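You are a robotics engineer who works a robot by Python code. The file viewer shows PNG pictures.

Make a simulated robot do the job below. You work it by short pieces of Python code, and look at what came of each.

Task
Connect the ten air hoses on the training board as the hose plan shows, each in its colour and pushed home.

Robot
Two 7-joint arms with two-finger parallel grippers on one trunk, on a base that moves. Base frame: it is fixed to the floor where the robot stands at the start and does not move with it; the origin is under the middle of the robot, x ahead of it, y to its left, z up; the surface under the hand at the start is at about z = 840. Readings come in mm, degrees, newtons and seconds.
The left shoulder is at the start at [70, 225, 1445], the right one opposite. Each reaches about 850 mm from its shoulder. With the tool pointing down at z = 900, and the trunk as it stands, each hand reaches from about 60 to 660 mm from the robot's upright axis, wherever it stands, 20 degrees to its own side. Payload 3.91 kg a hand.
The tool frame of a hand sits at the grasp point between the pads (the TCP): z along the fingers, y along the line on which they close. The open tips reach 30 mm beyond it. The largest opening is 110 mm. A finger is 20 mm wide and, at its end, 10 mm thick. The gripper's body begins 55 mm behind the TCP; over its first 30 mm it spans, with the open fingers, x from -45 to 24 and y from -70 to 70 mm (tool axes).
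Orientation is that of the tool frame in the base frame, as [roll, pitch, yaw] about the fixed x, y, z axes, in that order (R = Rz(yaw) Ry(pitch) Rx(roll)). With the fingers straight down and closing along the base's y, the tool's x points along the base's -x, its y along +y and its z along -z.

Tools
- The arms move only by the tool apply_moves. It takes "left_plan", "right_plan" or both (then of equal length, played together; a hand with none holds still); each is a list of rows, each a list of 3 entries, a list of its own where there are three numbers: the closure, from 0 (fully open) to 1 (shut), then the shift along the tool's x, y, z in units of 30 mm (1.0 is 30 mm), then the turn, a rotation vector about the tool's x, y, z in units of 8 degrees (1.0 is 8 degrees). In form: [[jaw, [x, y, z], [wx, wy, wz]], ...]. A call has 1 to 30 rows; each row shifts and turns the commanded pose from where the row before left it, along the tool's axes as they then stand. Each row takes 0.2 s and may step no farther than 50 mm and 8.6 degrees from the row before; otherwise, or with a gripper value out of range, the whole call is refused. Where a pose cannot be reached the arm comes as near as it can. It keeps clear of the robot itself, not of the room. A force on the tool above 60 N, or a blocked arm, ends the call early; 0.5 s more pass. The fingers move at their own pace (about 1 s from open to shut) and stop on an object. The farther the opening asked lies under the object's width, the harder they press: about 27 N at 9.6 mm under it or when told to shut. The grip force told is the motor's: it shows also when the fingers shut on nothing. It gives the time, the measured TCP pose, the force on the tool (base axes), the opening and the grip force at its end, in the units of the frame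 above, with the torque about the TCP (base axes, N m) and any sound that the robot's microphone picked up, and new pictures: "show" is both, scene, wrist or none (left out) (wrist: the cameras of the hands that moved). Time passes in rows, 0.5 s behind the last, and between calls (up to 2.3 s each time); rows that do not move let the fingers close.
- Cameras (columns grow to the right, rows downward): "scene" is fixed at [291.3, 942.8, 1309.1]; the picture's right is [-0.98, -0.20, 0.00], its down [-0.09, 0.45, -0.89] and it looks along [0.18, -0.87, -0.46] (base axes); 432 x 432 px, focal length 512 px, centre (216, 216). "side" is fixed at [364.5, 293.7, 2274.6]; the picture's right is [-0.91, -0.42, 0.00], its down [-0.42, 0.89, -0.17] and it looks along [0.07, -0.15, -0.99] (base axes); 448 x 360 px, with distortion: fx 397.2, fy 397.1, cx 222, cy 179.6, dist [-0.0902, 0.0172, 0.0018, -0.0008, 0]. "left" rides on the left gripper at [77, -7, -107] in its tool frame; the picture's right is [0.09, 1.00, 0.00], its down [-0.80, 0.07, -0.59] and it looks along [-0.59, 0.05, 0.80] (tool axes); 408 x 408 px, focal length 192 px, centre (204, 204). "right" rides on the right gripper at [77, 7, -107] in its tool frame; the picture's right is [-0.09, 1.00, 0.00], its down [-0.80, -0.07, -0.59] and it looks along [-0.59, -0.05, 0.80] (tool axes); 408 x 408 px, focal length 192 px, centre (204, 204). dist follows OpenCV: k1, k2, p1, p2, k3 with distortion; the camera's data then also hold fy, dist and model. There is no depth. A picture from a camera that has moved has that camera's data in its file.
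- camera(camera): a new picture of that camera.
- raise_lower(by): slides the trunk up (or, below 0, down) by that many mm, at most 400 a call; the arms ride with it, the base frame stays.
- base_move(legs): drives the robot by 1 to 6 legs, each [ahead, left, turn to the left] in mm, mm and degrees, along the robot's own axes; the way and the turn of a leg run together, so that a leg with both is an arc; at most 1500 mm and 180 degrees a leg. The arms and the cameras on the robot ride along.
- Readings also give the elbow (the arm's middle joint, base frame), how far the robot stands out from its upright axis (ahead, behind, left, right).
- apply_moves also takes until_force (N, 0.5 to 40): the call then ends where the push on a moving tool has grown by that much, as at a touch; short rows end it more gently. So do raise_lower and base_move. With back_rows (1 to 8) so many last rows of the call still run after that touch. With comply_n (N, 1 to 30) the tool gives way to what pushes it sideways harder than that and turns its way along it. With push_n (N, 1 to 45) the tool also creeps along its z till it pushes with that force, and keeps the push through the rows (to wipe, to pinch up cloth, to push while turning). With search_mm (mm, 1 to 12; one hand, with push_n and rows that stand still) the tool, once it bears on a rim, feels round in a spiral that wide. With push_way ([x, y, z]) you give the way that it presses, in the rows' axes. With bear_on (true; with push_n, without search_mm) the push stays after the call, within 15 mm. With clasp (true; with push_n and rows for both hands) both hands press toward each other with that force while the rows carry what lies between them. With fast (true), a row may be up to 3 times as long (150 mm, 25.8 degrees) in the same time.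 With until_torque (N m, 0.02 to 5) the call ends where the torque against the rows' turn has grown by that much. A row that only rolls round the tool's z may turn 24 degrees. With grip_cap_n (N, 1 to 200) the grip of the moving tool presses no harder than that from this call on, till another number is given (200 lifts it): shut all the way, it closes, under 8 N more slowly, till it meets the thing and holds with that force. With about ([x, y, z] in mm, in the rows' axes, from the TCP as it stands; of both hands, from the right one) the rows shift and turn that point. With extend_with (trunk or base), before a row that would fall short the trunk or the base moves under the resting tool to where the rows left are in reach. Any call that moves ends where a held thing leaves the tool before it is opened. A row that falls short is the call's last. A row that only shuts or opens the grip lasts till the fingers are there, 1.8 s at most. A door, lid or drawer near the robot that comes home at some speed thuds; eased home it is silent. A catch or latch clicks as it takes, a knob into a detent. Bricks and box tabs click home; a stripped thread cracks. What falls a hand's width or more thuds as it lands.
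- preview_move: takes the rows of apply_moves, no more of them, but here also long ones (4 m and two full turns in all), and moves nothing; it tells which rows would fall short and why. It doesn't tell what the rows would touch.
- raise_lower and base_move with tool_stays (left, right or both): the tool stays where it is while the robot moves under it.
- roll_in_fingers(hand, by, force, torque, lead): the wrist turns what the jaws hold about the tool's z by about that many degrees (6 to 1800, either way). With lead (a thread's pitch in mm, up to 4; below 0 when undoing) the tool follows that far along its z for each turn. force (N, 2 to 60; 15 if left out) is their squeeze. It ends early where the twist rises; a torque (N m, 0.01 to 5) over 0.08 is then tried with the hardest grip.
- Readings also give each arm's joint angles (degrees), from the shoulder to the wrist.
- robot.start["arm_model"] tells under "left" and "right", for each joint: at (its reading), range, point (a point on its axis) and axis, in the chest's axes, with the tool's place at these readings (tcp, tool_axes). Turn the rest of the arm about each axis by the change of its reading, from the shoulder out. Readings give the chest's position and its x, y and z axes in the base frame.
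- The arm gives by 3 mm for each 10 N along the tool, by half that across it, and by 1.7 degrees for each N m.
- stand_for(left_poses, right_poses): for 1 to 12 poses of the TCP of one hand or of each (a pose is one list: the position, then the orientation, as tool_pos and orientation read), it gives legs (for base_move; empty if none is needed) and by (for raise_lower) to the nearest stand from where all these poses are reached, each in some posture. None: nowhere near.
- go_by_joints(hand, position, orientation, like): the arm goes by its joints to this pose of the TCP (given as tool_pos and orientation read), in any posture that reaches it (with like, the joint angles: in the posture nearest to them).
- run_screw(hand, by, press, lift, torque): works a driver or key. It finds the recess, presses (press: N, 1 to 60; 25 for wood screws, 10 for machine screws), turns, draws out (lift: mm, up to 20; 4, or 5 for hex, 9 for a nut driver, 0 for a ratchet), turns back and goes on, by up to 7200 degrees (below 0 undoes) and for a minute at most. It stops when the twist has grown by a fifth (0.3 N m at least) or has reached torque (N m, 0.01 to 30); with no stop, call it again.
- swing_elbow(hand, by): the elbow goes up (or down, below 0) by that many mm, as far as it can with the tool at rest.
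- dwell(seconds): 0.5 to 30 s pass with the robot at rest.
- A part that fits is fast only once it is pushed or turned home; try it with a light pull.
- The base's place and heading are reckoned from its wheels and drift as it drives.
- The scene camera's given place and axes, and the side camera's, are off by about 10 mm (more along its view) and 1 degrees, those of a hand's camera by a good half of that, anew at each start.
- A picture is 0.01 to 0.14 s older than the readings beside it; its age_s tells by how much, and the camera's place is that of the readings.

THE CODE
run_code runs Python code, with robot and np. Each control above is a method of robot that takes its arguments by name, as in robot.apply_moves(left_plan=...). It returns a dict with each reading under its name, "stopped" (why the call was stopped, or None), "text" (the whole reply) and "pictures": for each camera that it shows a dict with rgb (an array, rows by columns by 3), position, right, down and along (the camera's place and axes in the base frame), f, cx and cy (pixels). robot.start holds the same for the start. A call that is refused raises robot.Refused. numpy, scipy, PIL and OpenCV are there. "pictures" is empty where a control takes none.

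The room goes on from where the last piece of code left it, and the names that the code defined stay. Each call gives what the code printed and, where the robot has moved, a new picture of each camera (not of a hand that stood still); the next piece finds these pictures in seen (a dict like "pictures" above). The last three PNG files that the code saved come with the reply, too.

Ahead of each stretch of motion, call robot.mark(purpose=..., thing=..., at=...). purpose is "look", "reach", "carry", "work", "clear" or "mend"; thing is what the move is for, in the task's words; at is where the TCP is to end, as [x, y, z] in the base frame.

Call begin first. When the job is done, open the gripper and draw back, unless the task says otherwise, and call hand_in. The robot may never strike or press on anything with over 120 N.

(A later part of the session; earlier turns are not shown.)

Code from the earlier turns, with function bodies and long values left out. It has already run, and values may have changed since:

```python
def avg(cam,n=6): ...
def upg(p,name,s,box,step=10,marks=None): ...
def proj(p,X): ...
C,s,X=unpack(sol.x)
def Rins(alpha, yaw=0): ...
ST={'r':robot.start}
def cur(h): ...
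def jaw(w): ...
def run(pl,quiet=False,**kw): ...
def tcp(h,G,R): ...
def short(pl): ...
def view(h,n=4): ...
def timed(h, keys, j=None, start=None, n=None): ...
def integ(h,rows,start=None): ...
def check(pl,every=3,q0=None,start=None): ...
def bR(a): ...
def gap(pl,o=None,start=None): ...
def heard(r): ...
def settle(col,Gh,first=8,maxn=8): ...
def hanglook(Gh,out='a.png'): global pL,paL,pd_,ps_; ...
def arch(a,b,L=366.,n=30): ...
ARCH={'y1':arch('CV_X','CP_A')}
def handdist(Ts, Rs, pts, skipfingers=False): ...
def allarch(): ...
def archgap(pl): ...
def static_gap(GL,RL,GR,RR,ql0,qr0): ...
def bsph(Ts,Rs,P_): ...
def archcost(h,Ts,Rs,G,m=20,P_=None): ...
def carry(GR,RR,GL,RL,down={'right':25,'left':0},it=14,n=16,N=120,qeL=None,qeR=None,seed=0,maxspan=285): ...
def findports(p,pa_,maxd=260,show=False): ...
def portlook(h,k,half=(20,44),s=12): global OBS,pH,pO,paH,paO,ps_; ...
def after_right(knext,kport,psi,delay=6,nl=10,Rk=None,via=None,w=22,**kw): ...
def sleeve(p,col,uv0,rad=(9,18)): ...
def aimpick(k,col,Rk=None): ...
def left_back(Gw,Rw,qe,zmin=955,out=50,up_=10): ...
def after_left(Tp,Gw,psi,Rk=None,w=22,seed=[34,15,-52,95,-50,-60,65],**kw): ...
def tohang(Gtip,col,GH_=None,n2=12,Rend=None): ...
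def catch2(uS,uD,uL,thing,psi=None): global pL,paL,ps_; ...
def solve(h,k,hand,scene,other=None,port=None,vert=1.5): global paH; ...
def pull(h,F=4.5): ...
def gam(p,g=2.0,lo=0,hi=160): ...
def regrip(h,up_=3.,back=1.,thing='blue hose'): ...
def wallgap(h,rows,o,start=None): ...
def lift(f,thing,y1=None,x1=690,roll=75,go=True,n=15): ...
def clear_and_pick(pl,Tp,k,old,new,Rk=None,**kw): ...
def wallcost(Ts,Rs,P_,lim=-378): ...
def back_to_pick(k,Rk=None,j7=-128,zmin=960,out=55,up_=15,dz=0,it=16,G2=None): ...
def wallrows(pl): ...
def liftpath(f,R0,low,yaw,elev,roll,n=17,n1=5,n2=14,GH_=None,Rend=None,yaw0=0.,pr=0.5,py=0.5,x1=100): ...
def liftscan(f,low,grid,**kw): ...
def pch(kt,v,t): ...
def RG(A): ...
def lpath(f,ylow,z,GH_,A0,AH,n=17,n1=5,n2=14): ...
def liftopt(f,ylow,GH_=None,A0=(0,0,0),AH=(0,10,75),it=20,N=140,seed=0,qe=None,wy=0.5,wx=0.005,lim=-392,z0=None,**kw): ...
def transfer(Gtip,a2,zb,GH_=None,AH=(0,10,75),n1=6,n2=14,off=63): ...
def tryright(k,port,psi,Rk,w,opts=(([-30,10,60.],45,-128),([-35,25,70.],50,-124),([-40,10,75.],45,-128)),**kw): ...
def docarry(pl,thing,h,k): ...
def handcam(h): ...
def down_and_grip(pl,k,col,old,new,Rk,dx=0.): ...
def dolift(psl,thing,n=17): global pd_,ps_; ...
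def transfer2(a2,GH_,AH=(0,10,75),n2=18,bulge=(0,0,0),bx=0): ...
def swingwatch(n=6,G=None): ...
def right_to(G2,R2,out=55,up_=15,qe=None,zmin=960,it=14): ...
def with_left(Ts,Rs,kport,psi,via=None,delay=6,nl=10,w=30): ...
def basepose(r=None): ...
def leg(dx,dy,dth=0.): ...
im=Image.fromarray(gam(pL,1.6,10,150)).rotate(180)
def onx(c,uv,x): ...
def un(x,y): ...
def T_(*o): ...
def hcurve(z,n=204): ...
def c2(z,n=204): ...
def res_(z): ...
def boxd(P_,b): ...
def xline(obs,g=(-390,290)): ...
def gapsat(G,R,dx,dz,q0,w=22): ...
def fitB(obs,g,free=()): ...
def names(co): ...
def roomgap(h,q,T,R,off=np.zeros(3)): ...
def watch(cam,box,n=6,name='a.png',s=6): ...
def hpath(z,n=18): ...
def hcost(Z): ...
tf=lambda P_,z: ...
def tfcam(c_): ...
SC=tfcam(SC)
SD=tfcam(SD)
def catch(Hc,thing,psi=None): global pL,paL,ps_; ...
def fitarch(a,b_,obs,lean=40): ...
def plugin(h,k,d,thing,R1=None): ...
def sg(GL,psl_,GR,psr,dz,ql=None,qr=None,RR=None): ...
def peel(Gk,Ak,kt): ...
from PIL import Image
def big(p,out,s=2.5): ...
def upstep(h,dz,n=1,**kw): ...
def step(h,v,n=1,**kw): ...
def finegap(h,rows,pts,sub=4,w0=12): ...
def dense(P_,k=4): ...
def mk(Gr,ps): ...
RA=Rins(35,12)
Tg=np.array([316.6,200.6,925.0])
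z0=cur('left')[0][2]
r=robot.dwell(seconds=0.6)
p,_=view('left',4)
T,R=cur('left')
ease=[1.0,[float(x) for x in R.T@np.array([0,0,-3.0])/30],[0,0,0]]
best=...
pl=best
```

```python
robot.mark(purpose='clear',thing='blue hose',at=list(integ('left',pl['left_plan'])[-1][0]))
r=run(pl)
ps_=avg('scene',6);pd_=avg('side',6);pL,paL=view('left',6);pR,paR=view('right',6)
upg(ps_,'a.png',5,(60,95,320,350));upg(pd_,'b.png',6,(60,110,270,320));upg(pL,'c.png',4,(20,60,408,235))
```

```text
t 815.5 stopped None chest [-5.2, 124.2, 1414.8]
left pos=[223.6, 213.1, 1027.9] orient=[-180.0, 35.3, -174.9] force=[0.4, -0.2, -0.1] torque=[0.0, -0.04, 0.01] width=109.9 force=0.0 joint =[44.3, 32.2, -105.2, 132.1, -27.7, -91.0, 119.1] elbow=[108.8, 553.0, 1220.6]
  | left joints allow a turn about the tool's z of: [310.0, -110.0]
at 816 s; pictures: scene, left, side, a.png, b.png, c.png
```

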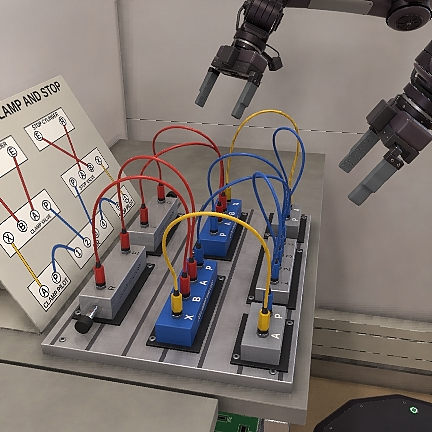

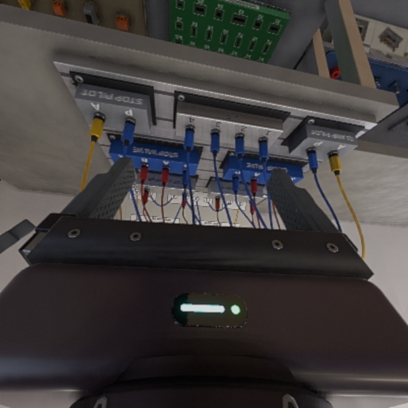

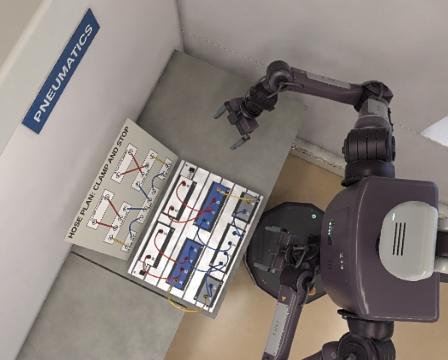

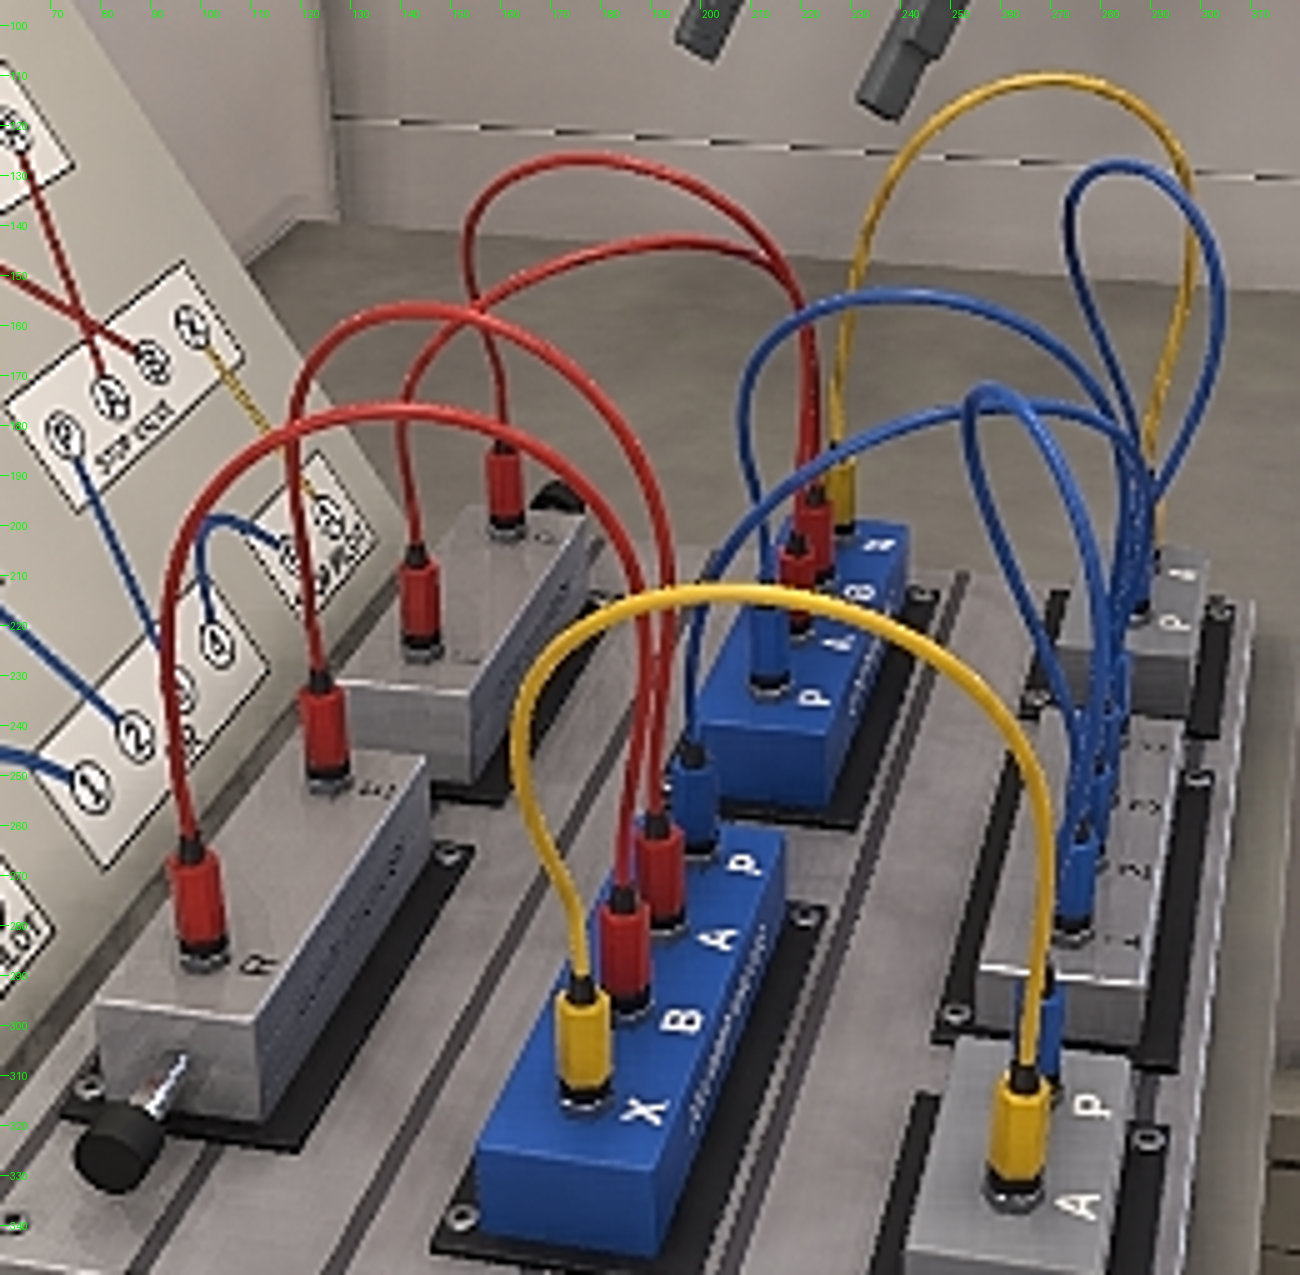

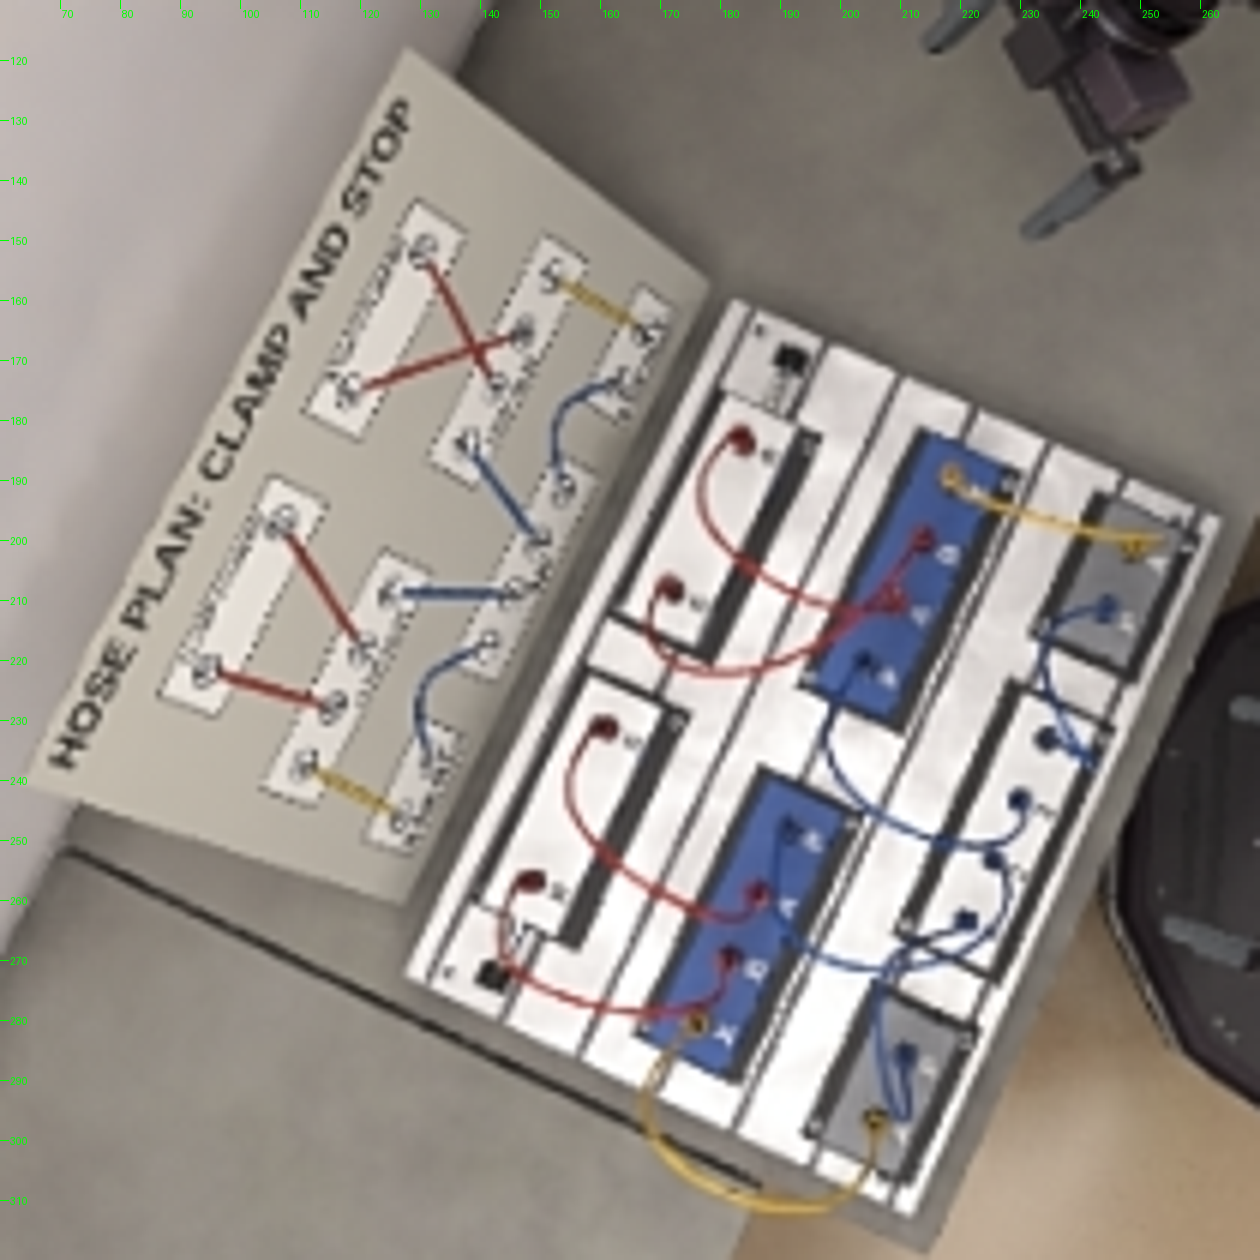

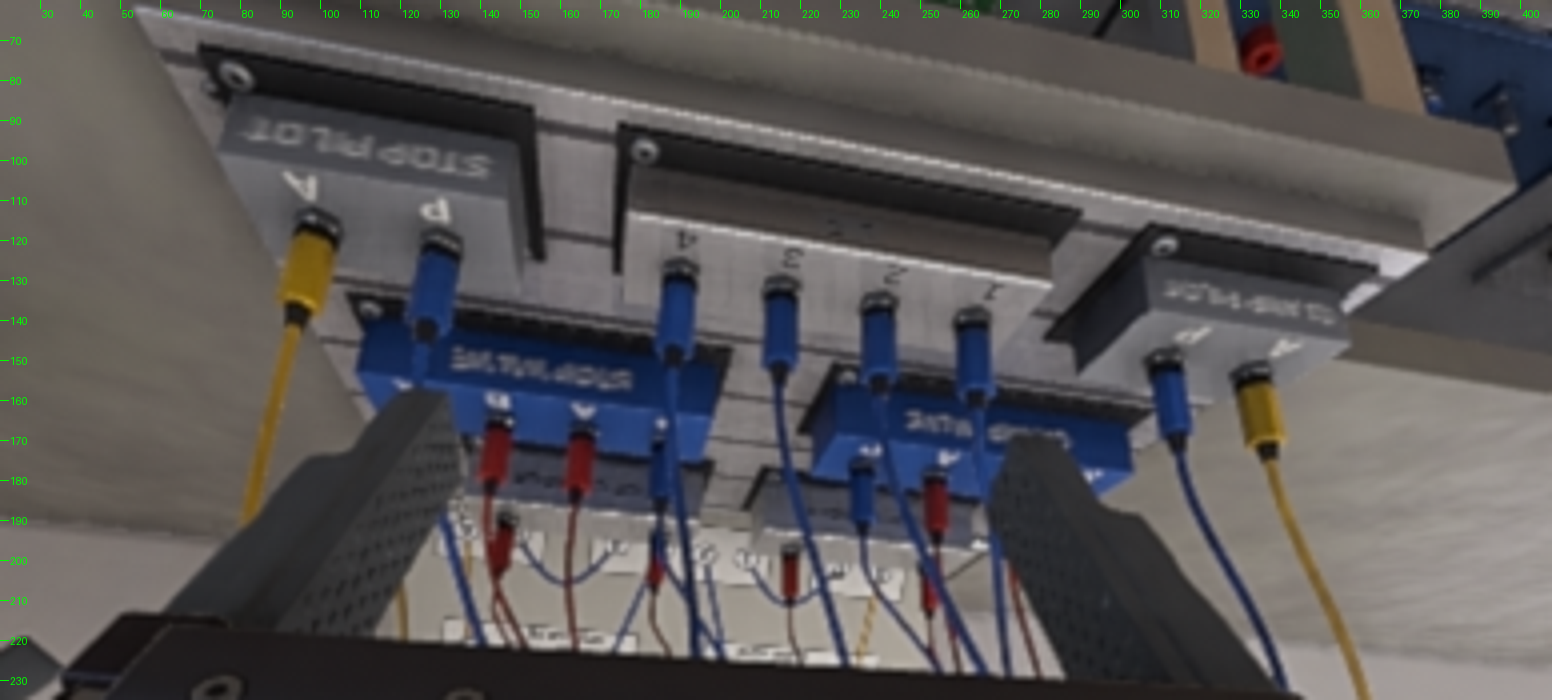

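```python
from PIL import ImageDraw
ports=['CC_R','CC_E','SC_E','SC_R','CV_X','CV_B','CV_A','CV_P','SV_P','SV_A','SV_B','SV_X','CP_A','CP_P','A1','A2','A3','A4','SP_P','SP_A']
ps_=avg('scene',10)
def sheet(p,cam,keys,out,s=12,half=(8,17),cols=7,flip=False):
    W,H=2*half[0]*s,2*half[1]*s;rows=(len(keys)+cols-1)//cols;im=Image.new('RGB',(W*cols,H*rows));dr=ImageDraw.Draw(im)
    src=Image.fromarray(np.clip(255*(np.clip(p['rgb'],0,255)/255.)**0.75,0,255).astype(np.uint8))
    for i,k in enumerate(keys):
        c=proj(cam,X[k]+[0,0,9])[0];x0,y0=int(c[0])-half[0],int(c[1])-half[1]
        t=src.crop((x0,y0,x0+2*half[0],y0+2*half[1])).resize((W,H),Image.BICUBIC);ox,oy=W*(i%cols),H*(i//cols);im.paste(t,(ox,oy));dr.text((ox+3,oy+3),k,fill=(0,255,0))
        for z in (0,25.4):
            u=(proj(cam,X[k]+[0,0,z])[0]-[x0,y0])*s+[ox,oy];dr.line([u[0]-6,u[1],u[0]+6,u[1]],fill=(0,255,0))
    im.save(out)
sheet(ps_,SC,ports[:12]+['CP_A','A1'],'a.png',s=12,half=(9,19))
sheet(pL,paL,['SP_A','SP_P','A4','A3','A2','A1','CP_P','CP_A','SV_B','SV_A','SV_P','CV_P','CV_A','CC_E'],'b.png',s=12,half=(9,19))
upg(pR,'c.png',6,(220,70,408,220))
```

```text
at 816 s; pictures: a.png, b.png, c.png
```

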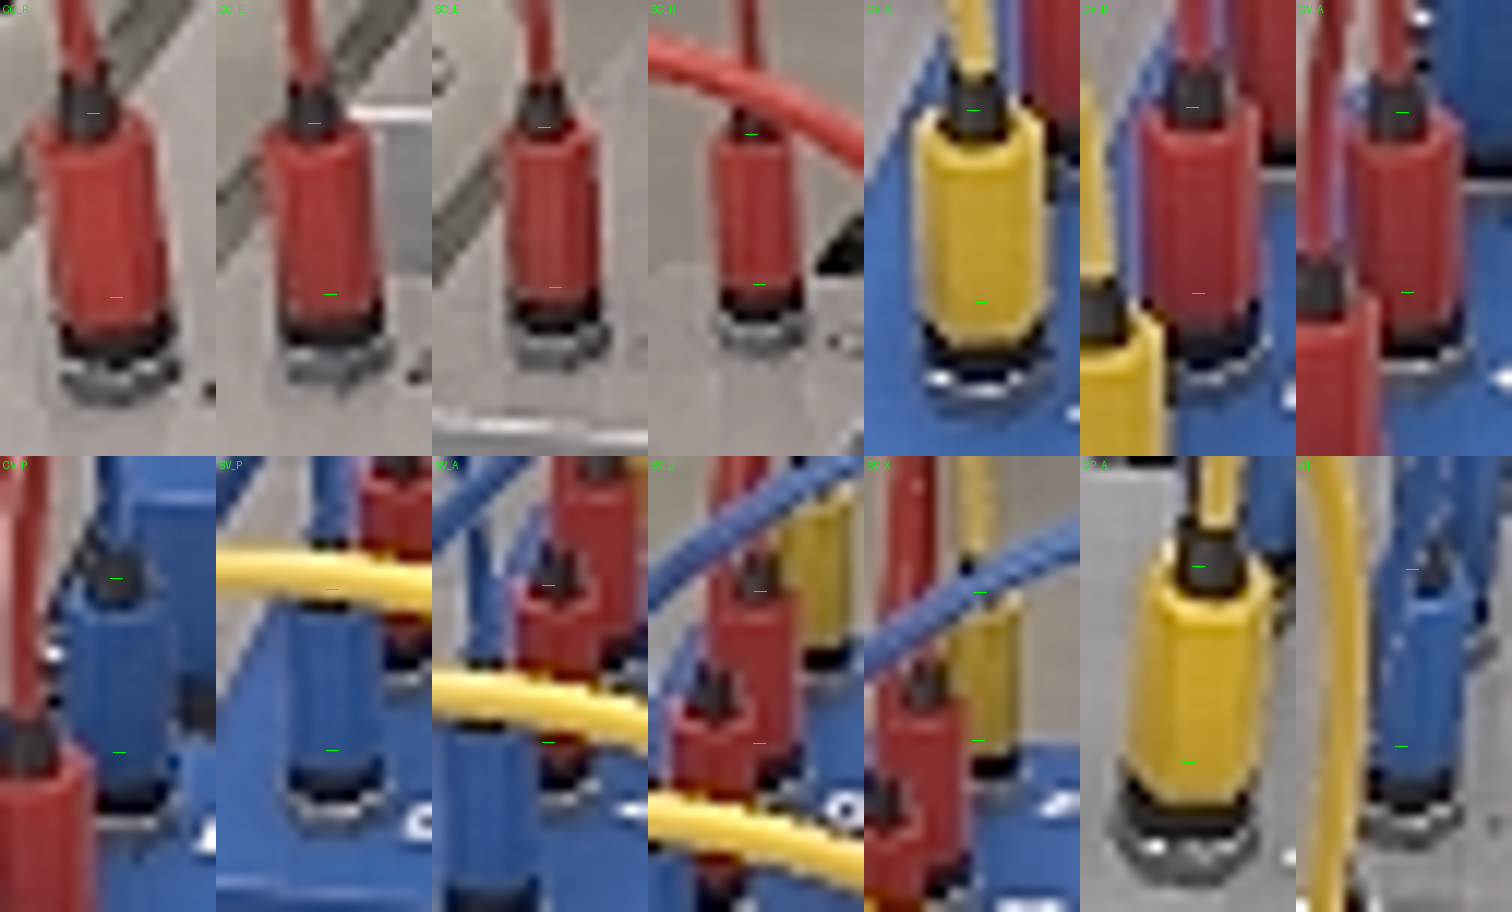

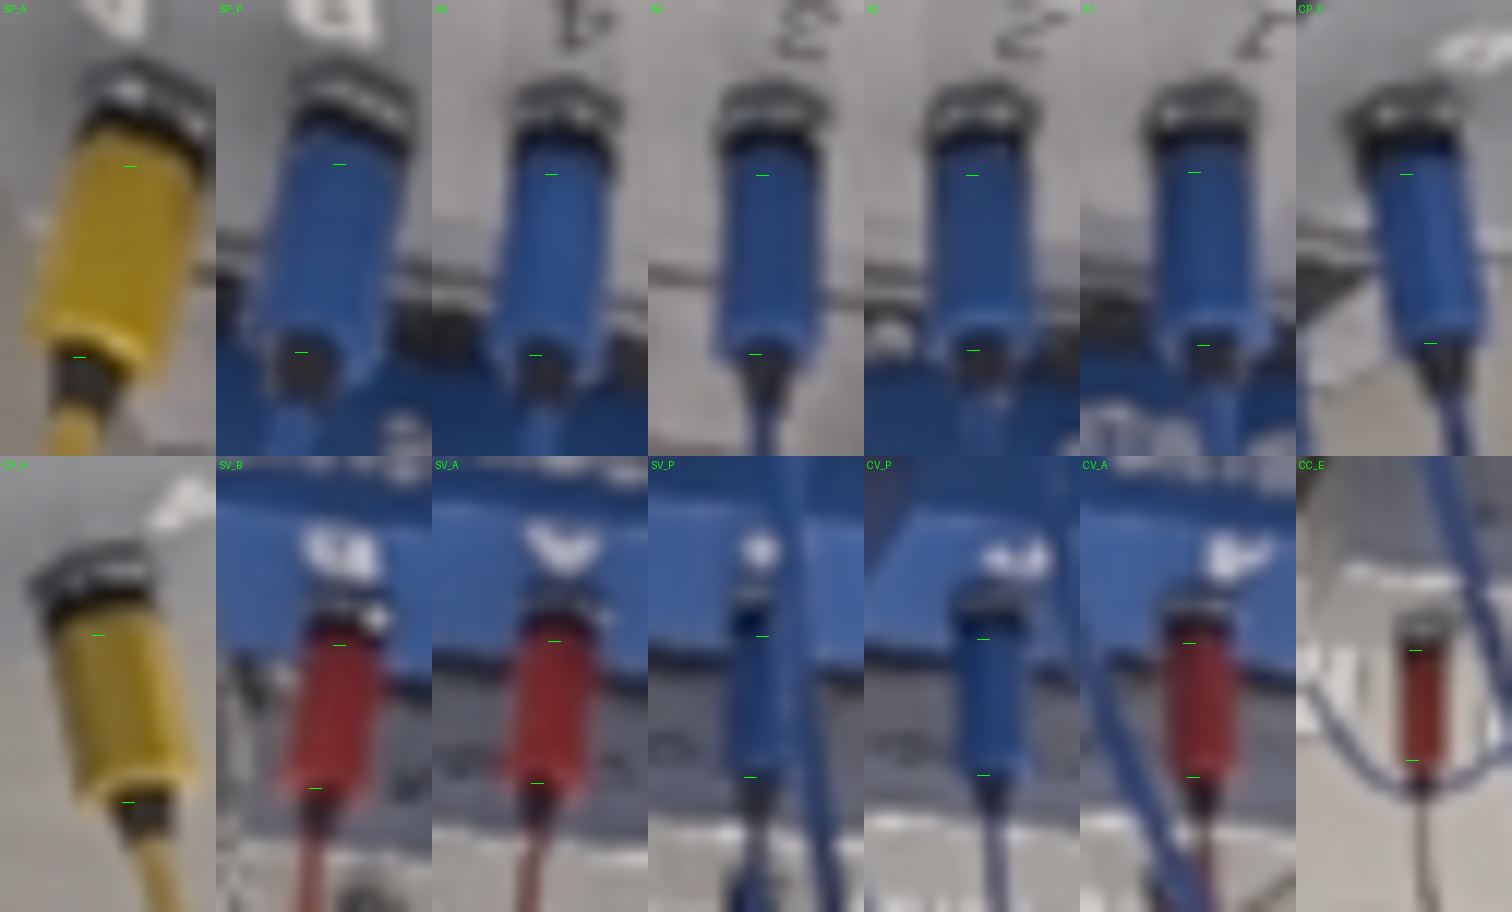

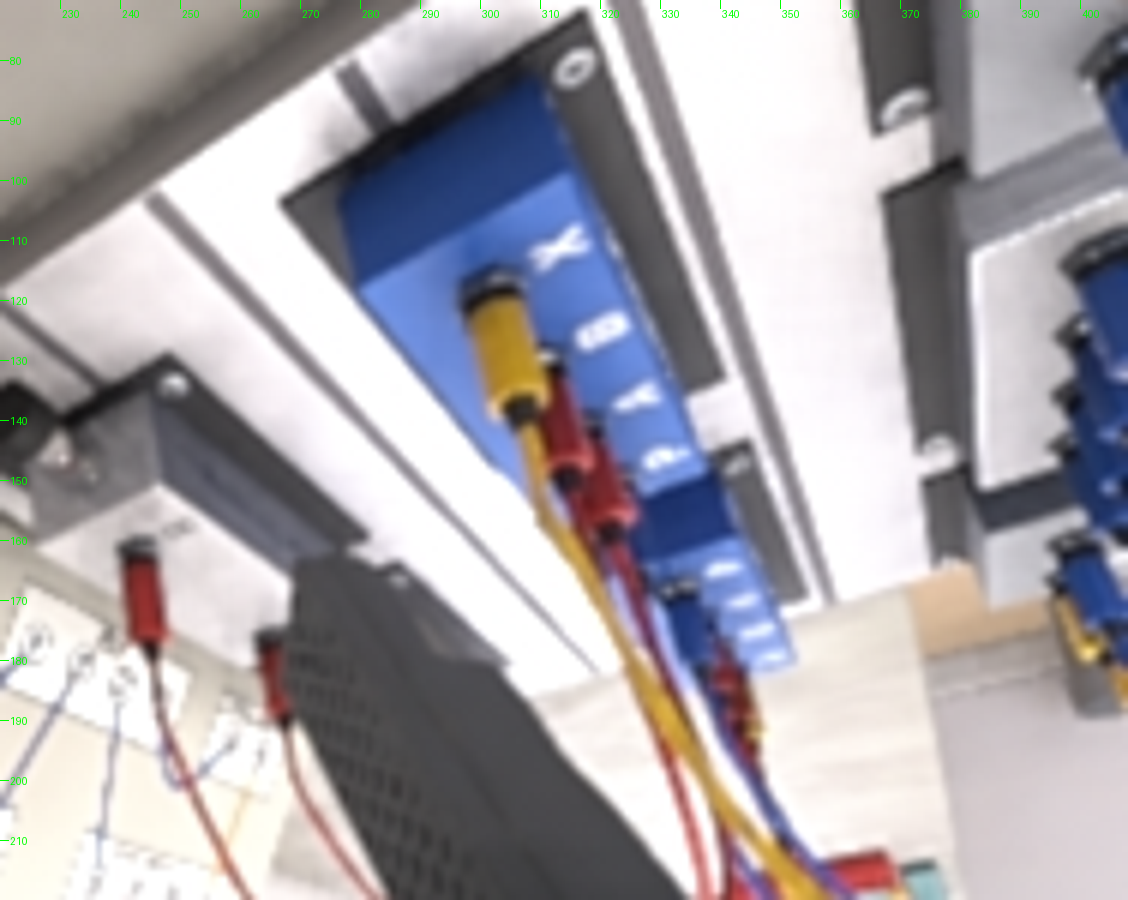

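```python
from scipy.ndimage import map_coordinates
import matplotlib
img=ps_['rgb'].astype(float)
def prof_(k,offs):
    zs=np.arange(-22,42,0.25);cam=SC;vd=X[k]-np.array(cam['position']);vd[2]=0;vd/=np.linalg.norm(vd);side=np.cross(vd,[0,0,1.])
    o=0
    for s_ in offs:
        P_=X[k]+np.outer(zs,[0,0,1])+side*s_-vd*np.sqrt(6.5**2-s_**2);uv=proj(cam,P_)-0.5
        o=o+np.stack([map_coordinates(img[...,c],[uv[:,1],uv[:,0]],order=1) for c in range(3)],1)
    return zs,o/len(offs)
keys=['CC_R','CC_E','SC_E','SC_R','CV_X','CV_B','CV_A','CV_P','SV_P','SV_A','CP_A','A1']
im=Image.new('RGB',(len(keys)*110,256*4));dr=ImageDraw.Draw(im)
for i,k in enumerate(keys):
    zs,c=prof_(k,[-1,0,1,2,3])
    strip=np.repeat(np.clip(255*(c[::-1]/255)**0.7,0,255)[:,None],100,1).astype(np.uint8);im.paste(Image.fromarray(strip).resize((100,1024)),(i*110,0));dr.text((i*110+3,3),k,fill=(0,255,0))
for z in range(-20,42,5):
    y=(41.75-z)*16+2;dr.line([0,y,12,y],fill=(0,255,0));dr.text((14,y-5),str(z),fill=(0,255,0))
    for i in range(len(keys)): dr.line([i*110+100,y,i*110+110,y],fill=(0,255,0))
im.save('a.png')
```

```text
Traceback (most recent call last):
  File "code266", line 2, in <module>
    import matplotlib
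ModuleNotFoundError: No module named 'matplotlib'
at 816 s; pictures: none, as the robot has not moved
```

```python
img=ps_['rgb'].astype(float)
def prof_(k,offs):
    zs=np.arange(-22,42,0.25);cam=SC;vd=X[k]-np.array(cam['position']);vd[2]=0;vd/=np.linalg.norm(vd);side=np.cross(vd,[0,0,1.])
    o=0
    for s_ in offs:
        P_=X[k]+np.outer(zs,[0,0,1])+side*s_-vd*np.sqrt(6.5**2-s_**2);uv=proj(cam,P_)-0.5
        o=o+np.stack([map_coordinates(img[...,c],[uv[:,1],uv[:,0]],order=1) for c in range(3)],1)
    return zs,o/len(offs)
keys=['CC_R','CC_E','SC_E','SC_R','CV_X','CV_B','CV_A','CV_P','SV_P','SV_A','CP_A','A1']
im=Image.new('RGB',(len(keys)*110,256*4));dr=ImageDraw.Draw(im)
for i,k in enumerate(keys):
    zs,c=prof_(k,[-1,0,1,2,3])
    strip=np.repeat(np.clip(255*(c[::-1]/255)**0.7,0,255)[:,None],100,1).astype(np.uint8);im.paste(Image.fromarray(strip).resize((100,1024)),(i*110,0));dr.text((i*110+3,3),k,fill=(0,255,0))
for z in range(-20,42,5):
    y=(41.75-z)*16+2;dr.line([0,y,12,y],fill=(0,255,0));dr.text((14,y-5),str(z),fill=(0,255,0))
    for i in range(len(keys)): dr.line([i*110+100,y,i*110+110,y],fill=(0,255,0))
im.save('a.png')
```

```text
at 816 s; pictures: a.png
```

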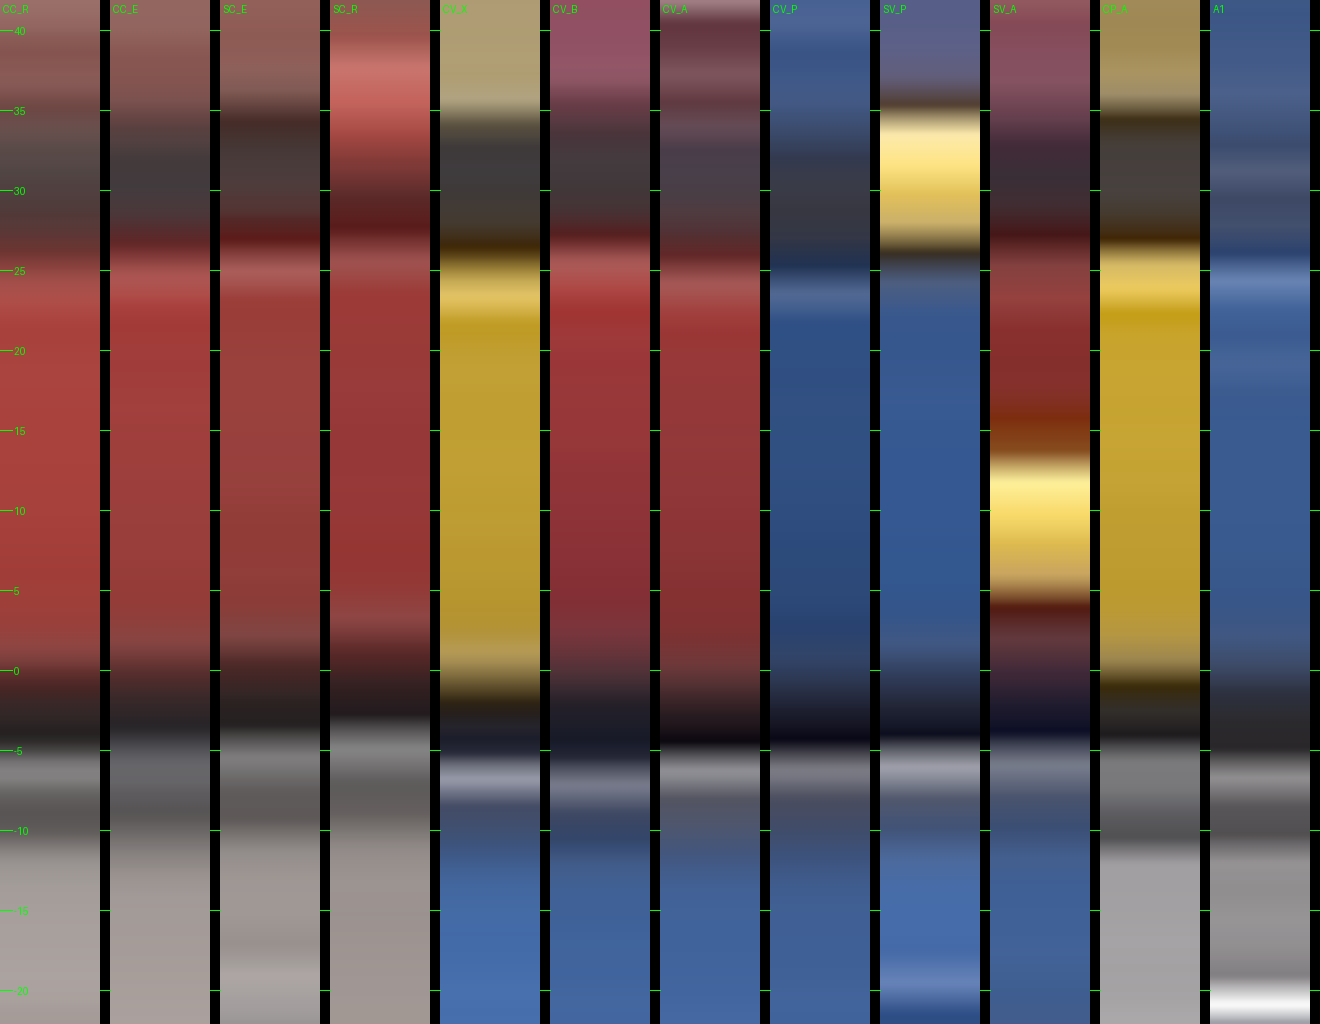

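```python
def prof2(p,cam,k,offs):
    img=p['rgb'].astype(float);zs=np.arange(-22,42,0.25);vd=X[k]-np.array(cam['position']);vd[2]=0;vd/=np.linalg.norm(vd);side=np.cross(vd,[0,0,1.]);o=0
    for s_ in offs:
        P_=X[k]+np.outer(zs,[0,0,1])+side*s_-vd*np.sqrt(6.5**2-s_**2);uv=proj(cam,P_)-0.5
        o=o+np.stack([map_coordinates(img[...,c],[uv[:,1],uv[:,0]],order=1) for c in range(3)],1)
    return zs,o/len(offs)
def strips(items,out):
    im=Image.new('RGB',(len(items)*100,256*4));dr=ImageDraw.Draw(im)
    for i,(p,cam,k,offs) in enumerate(items):
        zs,c=prof2(p,cam,k,offs);c=c/np.percentile(c,97)*220
        strip=np.repeat(np.clip(255*(c[::-1]/255)**0.8,0,255)[:,None],90,1).astype(np.uint8);im.paste(Image.fromarray(strip).resize((90,1024)),(i*100,0));dr.text((i*100+3,3),k,fill=(0,255,0))
    for z in range(-20,42,5):
        y=(41.75-z)*16+2;dr.line([0,y,12,y],fill=(0,255,0));dr.text((14,y-5),str(z),fill=(0,255,0))
        for i in range(len(items)): dr.line([i*100+90,y,i*100+100,y],fill=(0,255,0))
    im.save(out)
pL,paL=view('left',10);pR,paR=view('right',10);o5=[-2,-1,0,1,2]
strips([(pL,paL,k,o5) for k in ['SP_A','SP_P','A4','A3','A2','A1','CP_P','CP_A','SV_B','SV_A','SV_P','CV_P','CV_A']]+[(pR,paR,k,o5) for k in ['SV_X','SC_R']],'a.png')
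upg(pL,'b.png',12,(250,130,350,190))
upg(ps_,'c.png',16,(165,245,210,325))
```

```text
at 816 s; pictures: a.png, b.png, c.png
```

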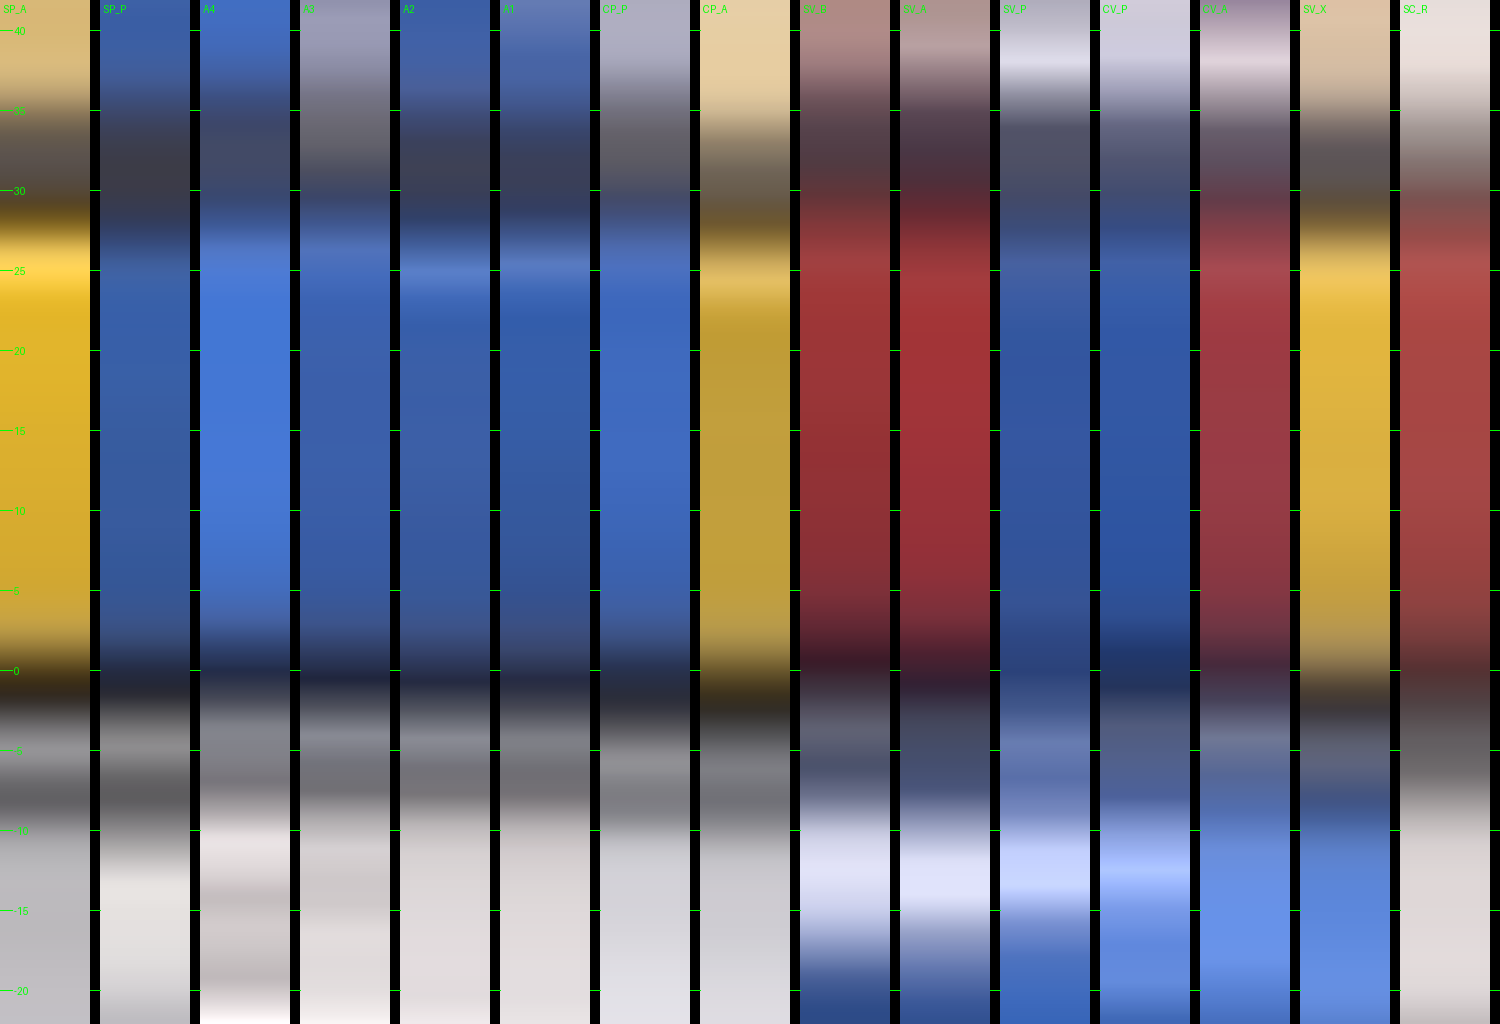

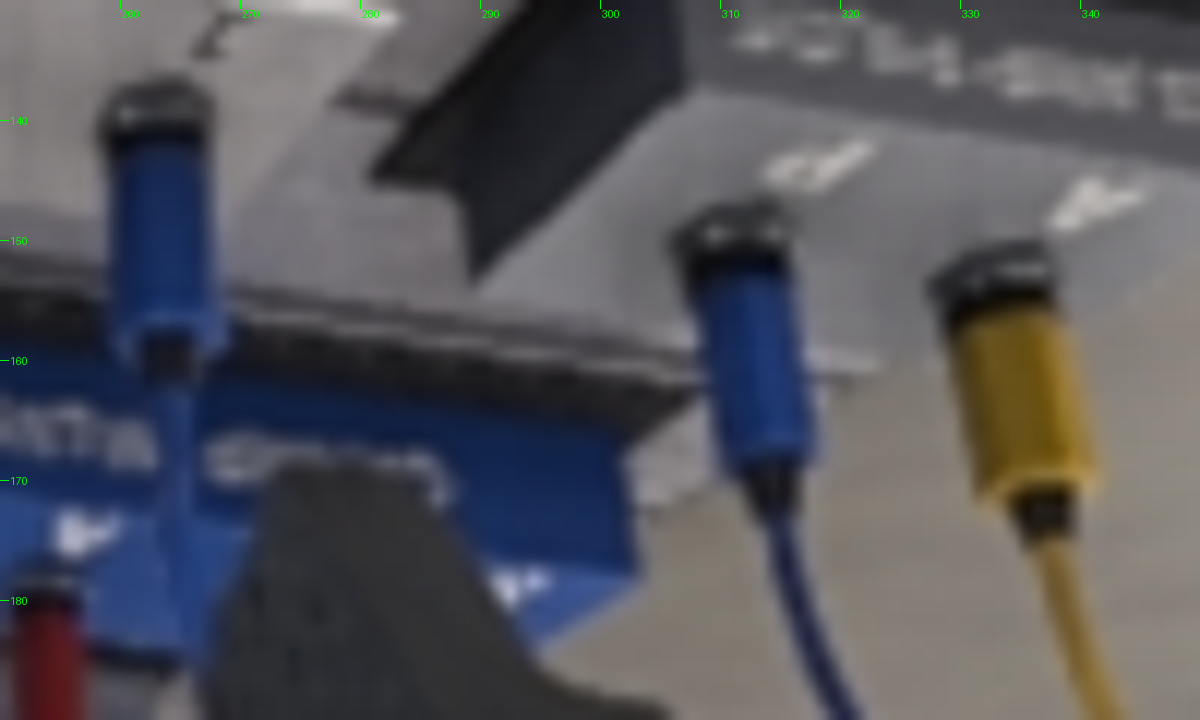

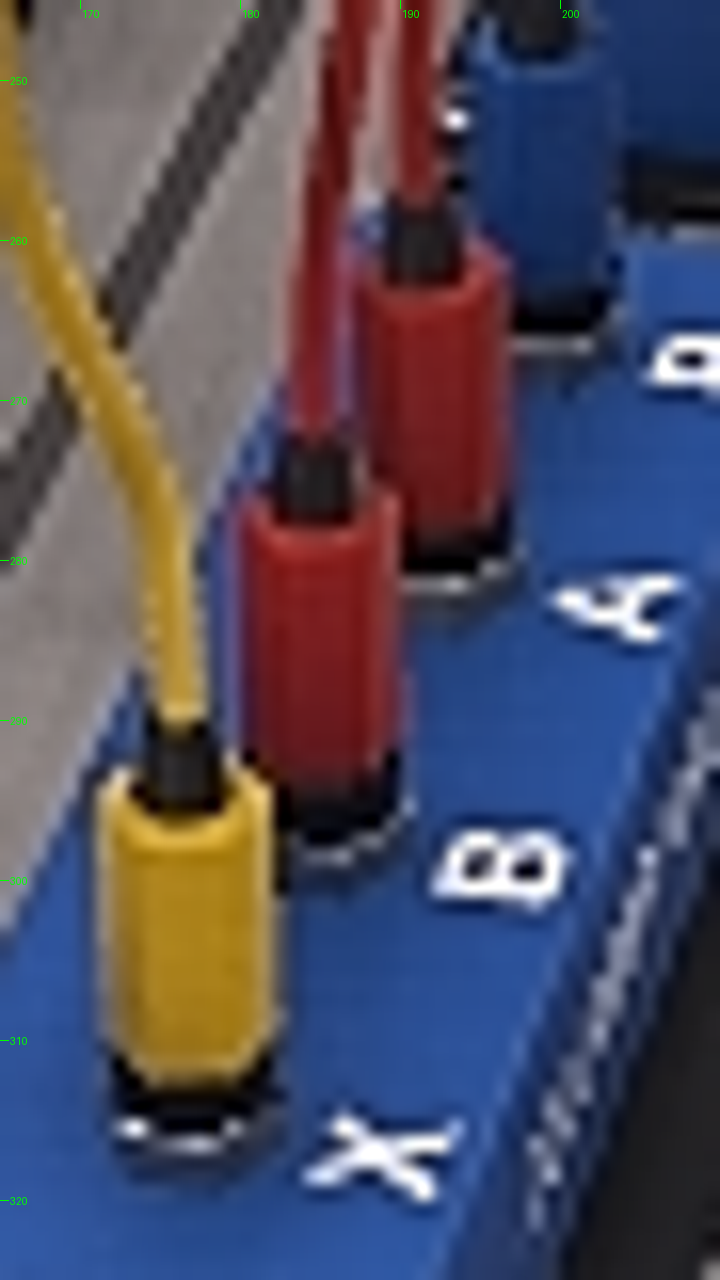

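```python
S5=lambda L:np.array(L,float)/5.+[60,95]
D6=lambda L:np.array(L,float)/6.+[60,110]
obsA={
'y1':('CV_X','CP_A',[(578,920),(555,870),(528,810),(518,740),(535,665),(590,615),(670,595),(750,592),(850,610),(940,660),(1010,730),(1043,810),(1047,900),(1040,980)],[(665,1055),(648,1100),(665,1155),(720,1195),(790,1210),(845,1195),(872,1155)],80,0),
'r1':('CC_R','CV_B',[(178,760),(170,660),(175,560),(215,480),(290,430),(400,408),(500,425),(580,480),(630,570),(645,680),(635,790)],[(508,905),(503,950),(530,985),(590,1007),(660,1012),(710,1000)],50,0),
'r2':('CC_E','CV_A',[(305,580),(294,480),(298,400),(340,335),(420,308),(510,330),(590,400),(645,490),(668,600),(663,710)],[(578,755),(570,800),(595,850),(660,900),(720,917)],40,0),
'b2':('CV_P','A2',[(695,660),(712,570),(770,500),(870,440),(980,410),(1070,410),(1120,440),(1143,500),(1135,580),(1115,680)],[(778,870),(780,915),(810,950),(865,968),(930,962),(985,935),(1007,900)],60,0),
'b1':('A1','CP_P',[(1072,720),(1030,620),(990,520),(970,440),(985,388),(1030,415),(1070,490),(1097,590),(1103,700),(1090,800),(1065,900)],[(925,935),(890,965),(878,1000),(882,1050),(895,1100),(905,1118),(908,1090)],10,30)}
for k,(a,b,s_,d_,ln,sx) in obsA.items():
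    ARCH[k]=fitarch2(a,b,[(SC,S5(s_)),(SD,D6(d_))],lean=ln,sx=sx)
ARCH.pop('b1x',None)
for k in ['CV_X','CV_B','CV_A','CP_P','CP_A','A1']: print(k,X[k])
Q=np.vstack([ARCH[k] for k in obsA])
upg(ps_,'a.png',5,(60,140,320,350),marks=proj(SC,Q));upg(pd_,'b.png',8,(130,215,250,320),marks=proj(SD,Q))
```

```text
CV_X CP_A rms 0.44 len 368.0 [[456.0, 431.0, 933.0], [459.0, 438.0, 968.0], [461.0, 453.0, 1002.0], [455.0, 467.0, 1035.0], [435.0, 479.0, 1062.0], [401.0, 485.0, 1073.0], [367.0, 479.0, 1063.0], [345.0, 468.0, 1035.0], [337.0, 457.0, 1001.0], [338.0, 447.0, 965.0], [342.0, 442.0, 929.0]]
CC_R CV_B rms 0.13 len 369.0 [[574.0, 395.0, 937.0], [573.0, 401.0, 973.0], [566.0, 412.0, 1008.0], [554.0, 422.0, 1042.0], [532.0, 430.0, 1070.0], [498.0, 426.0, 1082.0], [465.0, 416.0, 1072.0], [448.0, 406.0, 1042.0], [444.0, 398.0, 1005.0], [449.0, 393.0, 969.0], [455.0, 391.0, 933.0]]
CC_E CV_A rms 0.18 len 367.0 [[572.0, 299.0, 938.0], [572.0, 306.0, 973.0], [566.0, 320.0, 1006.0], [557.0, 336.0, 1038.0], [539.0, 351.0, 1067.0], [508.0, 361.0, 1082.0], [476.0, 365.0, 1072.0], [455.0, 362.0, 1042.0], [449.0, 356.0, 1006.0], [451.0, 353.0, 970.0], [454.0, 351.0, 933.0]]
CV_P A2 rms 0.4 len 363.0 [[453.0, 311.0, 933.0], [450.0, 318.0, 967.0], [442.0, 337.0, 998.0], [427.0, 354.0, 1026.0], [401.0, 361.0, 1050.0], [369.0, 352.0, 1061.0], [340.0, 332.0, 1053.0], [328.0, 311.0, 1028.0], [326.0, 295.0, 994.0], [331.0, 285.0, 960.0], [338.0, 280.0, 924.0]]
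A1 CP_P rms 1.4 len 364.0 [[339.0, 318.0, 924.0], [348.0, 315.0, 962.0], [352.0, 317.0, 995.0], [348.0, 320.0, 1032.0], [362.0, 335.0, 1060.0], [370.0, 368.0, 1057.0], [349.0, 398.0, 1048.0], [330.0, 418.0, 1036.0], [328.0, 424.0, 1000.0], [336.0, 413.0, 962.0], [341.0, 402.0, 929.0]]
CV_X [455.51 430.92 900.63]
CV_B [454.56 390.81 900.65]
CV_A [453.59 350.69 900.65]
CP_P [340.73 401.59 896.94]
CP_A [341.65 441.85 896.89]
A1 [338.88 318.31 892.33]
at 816 s; pictures: a.png, b.png
```

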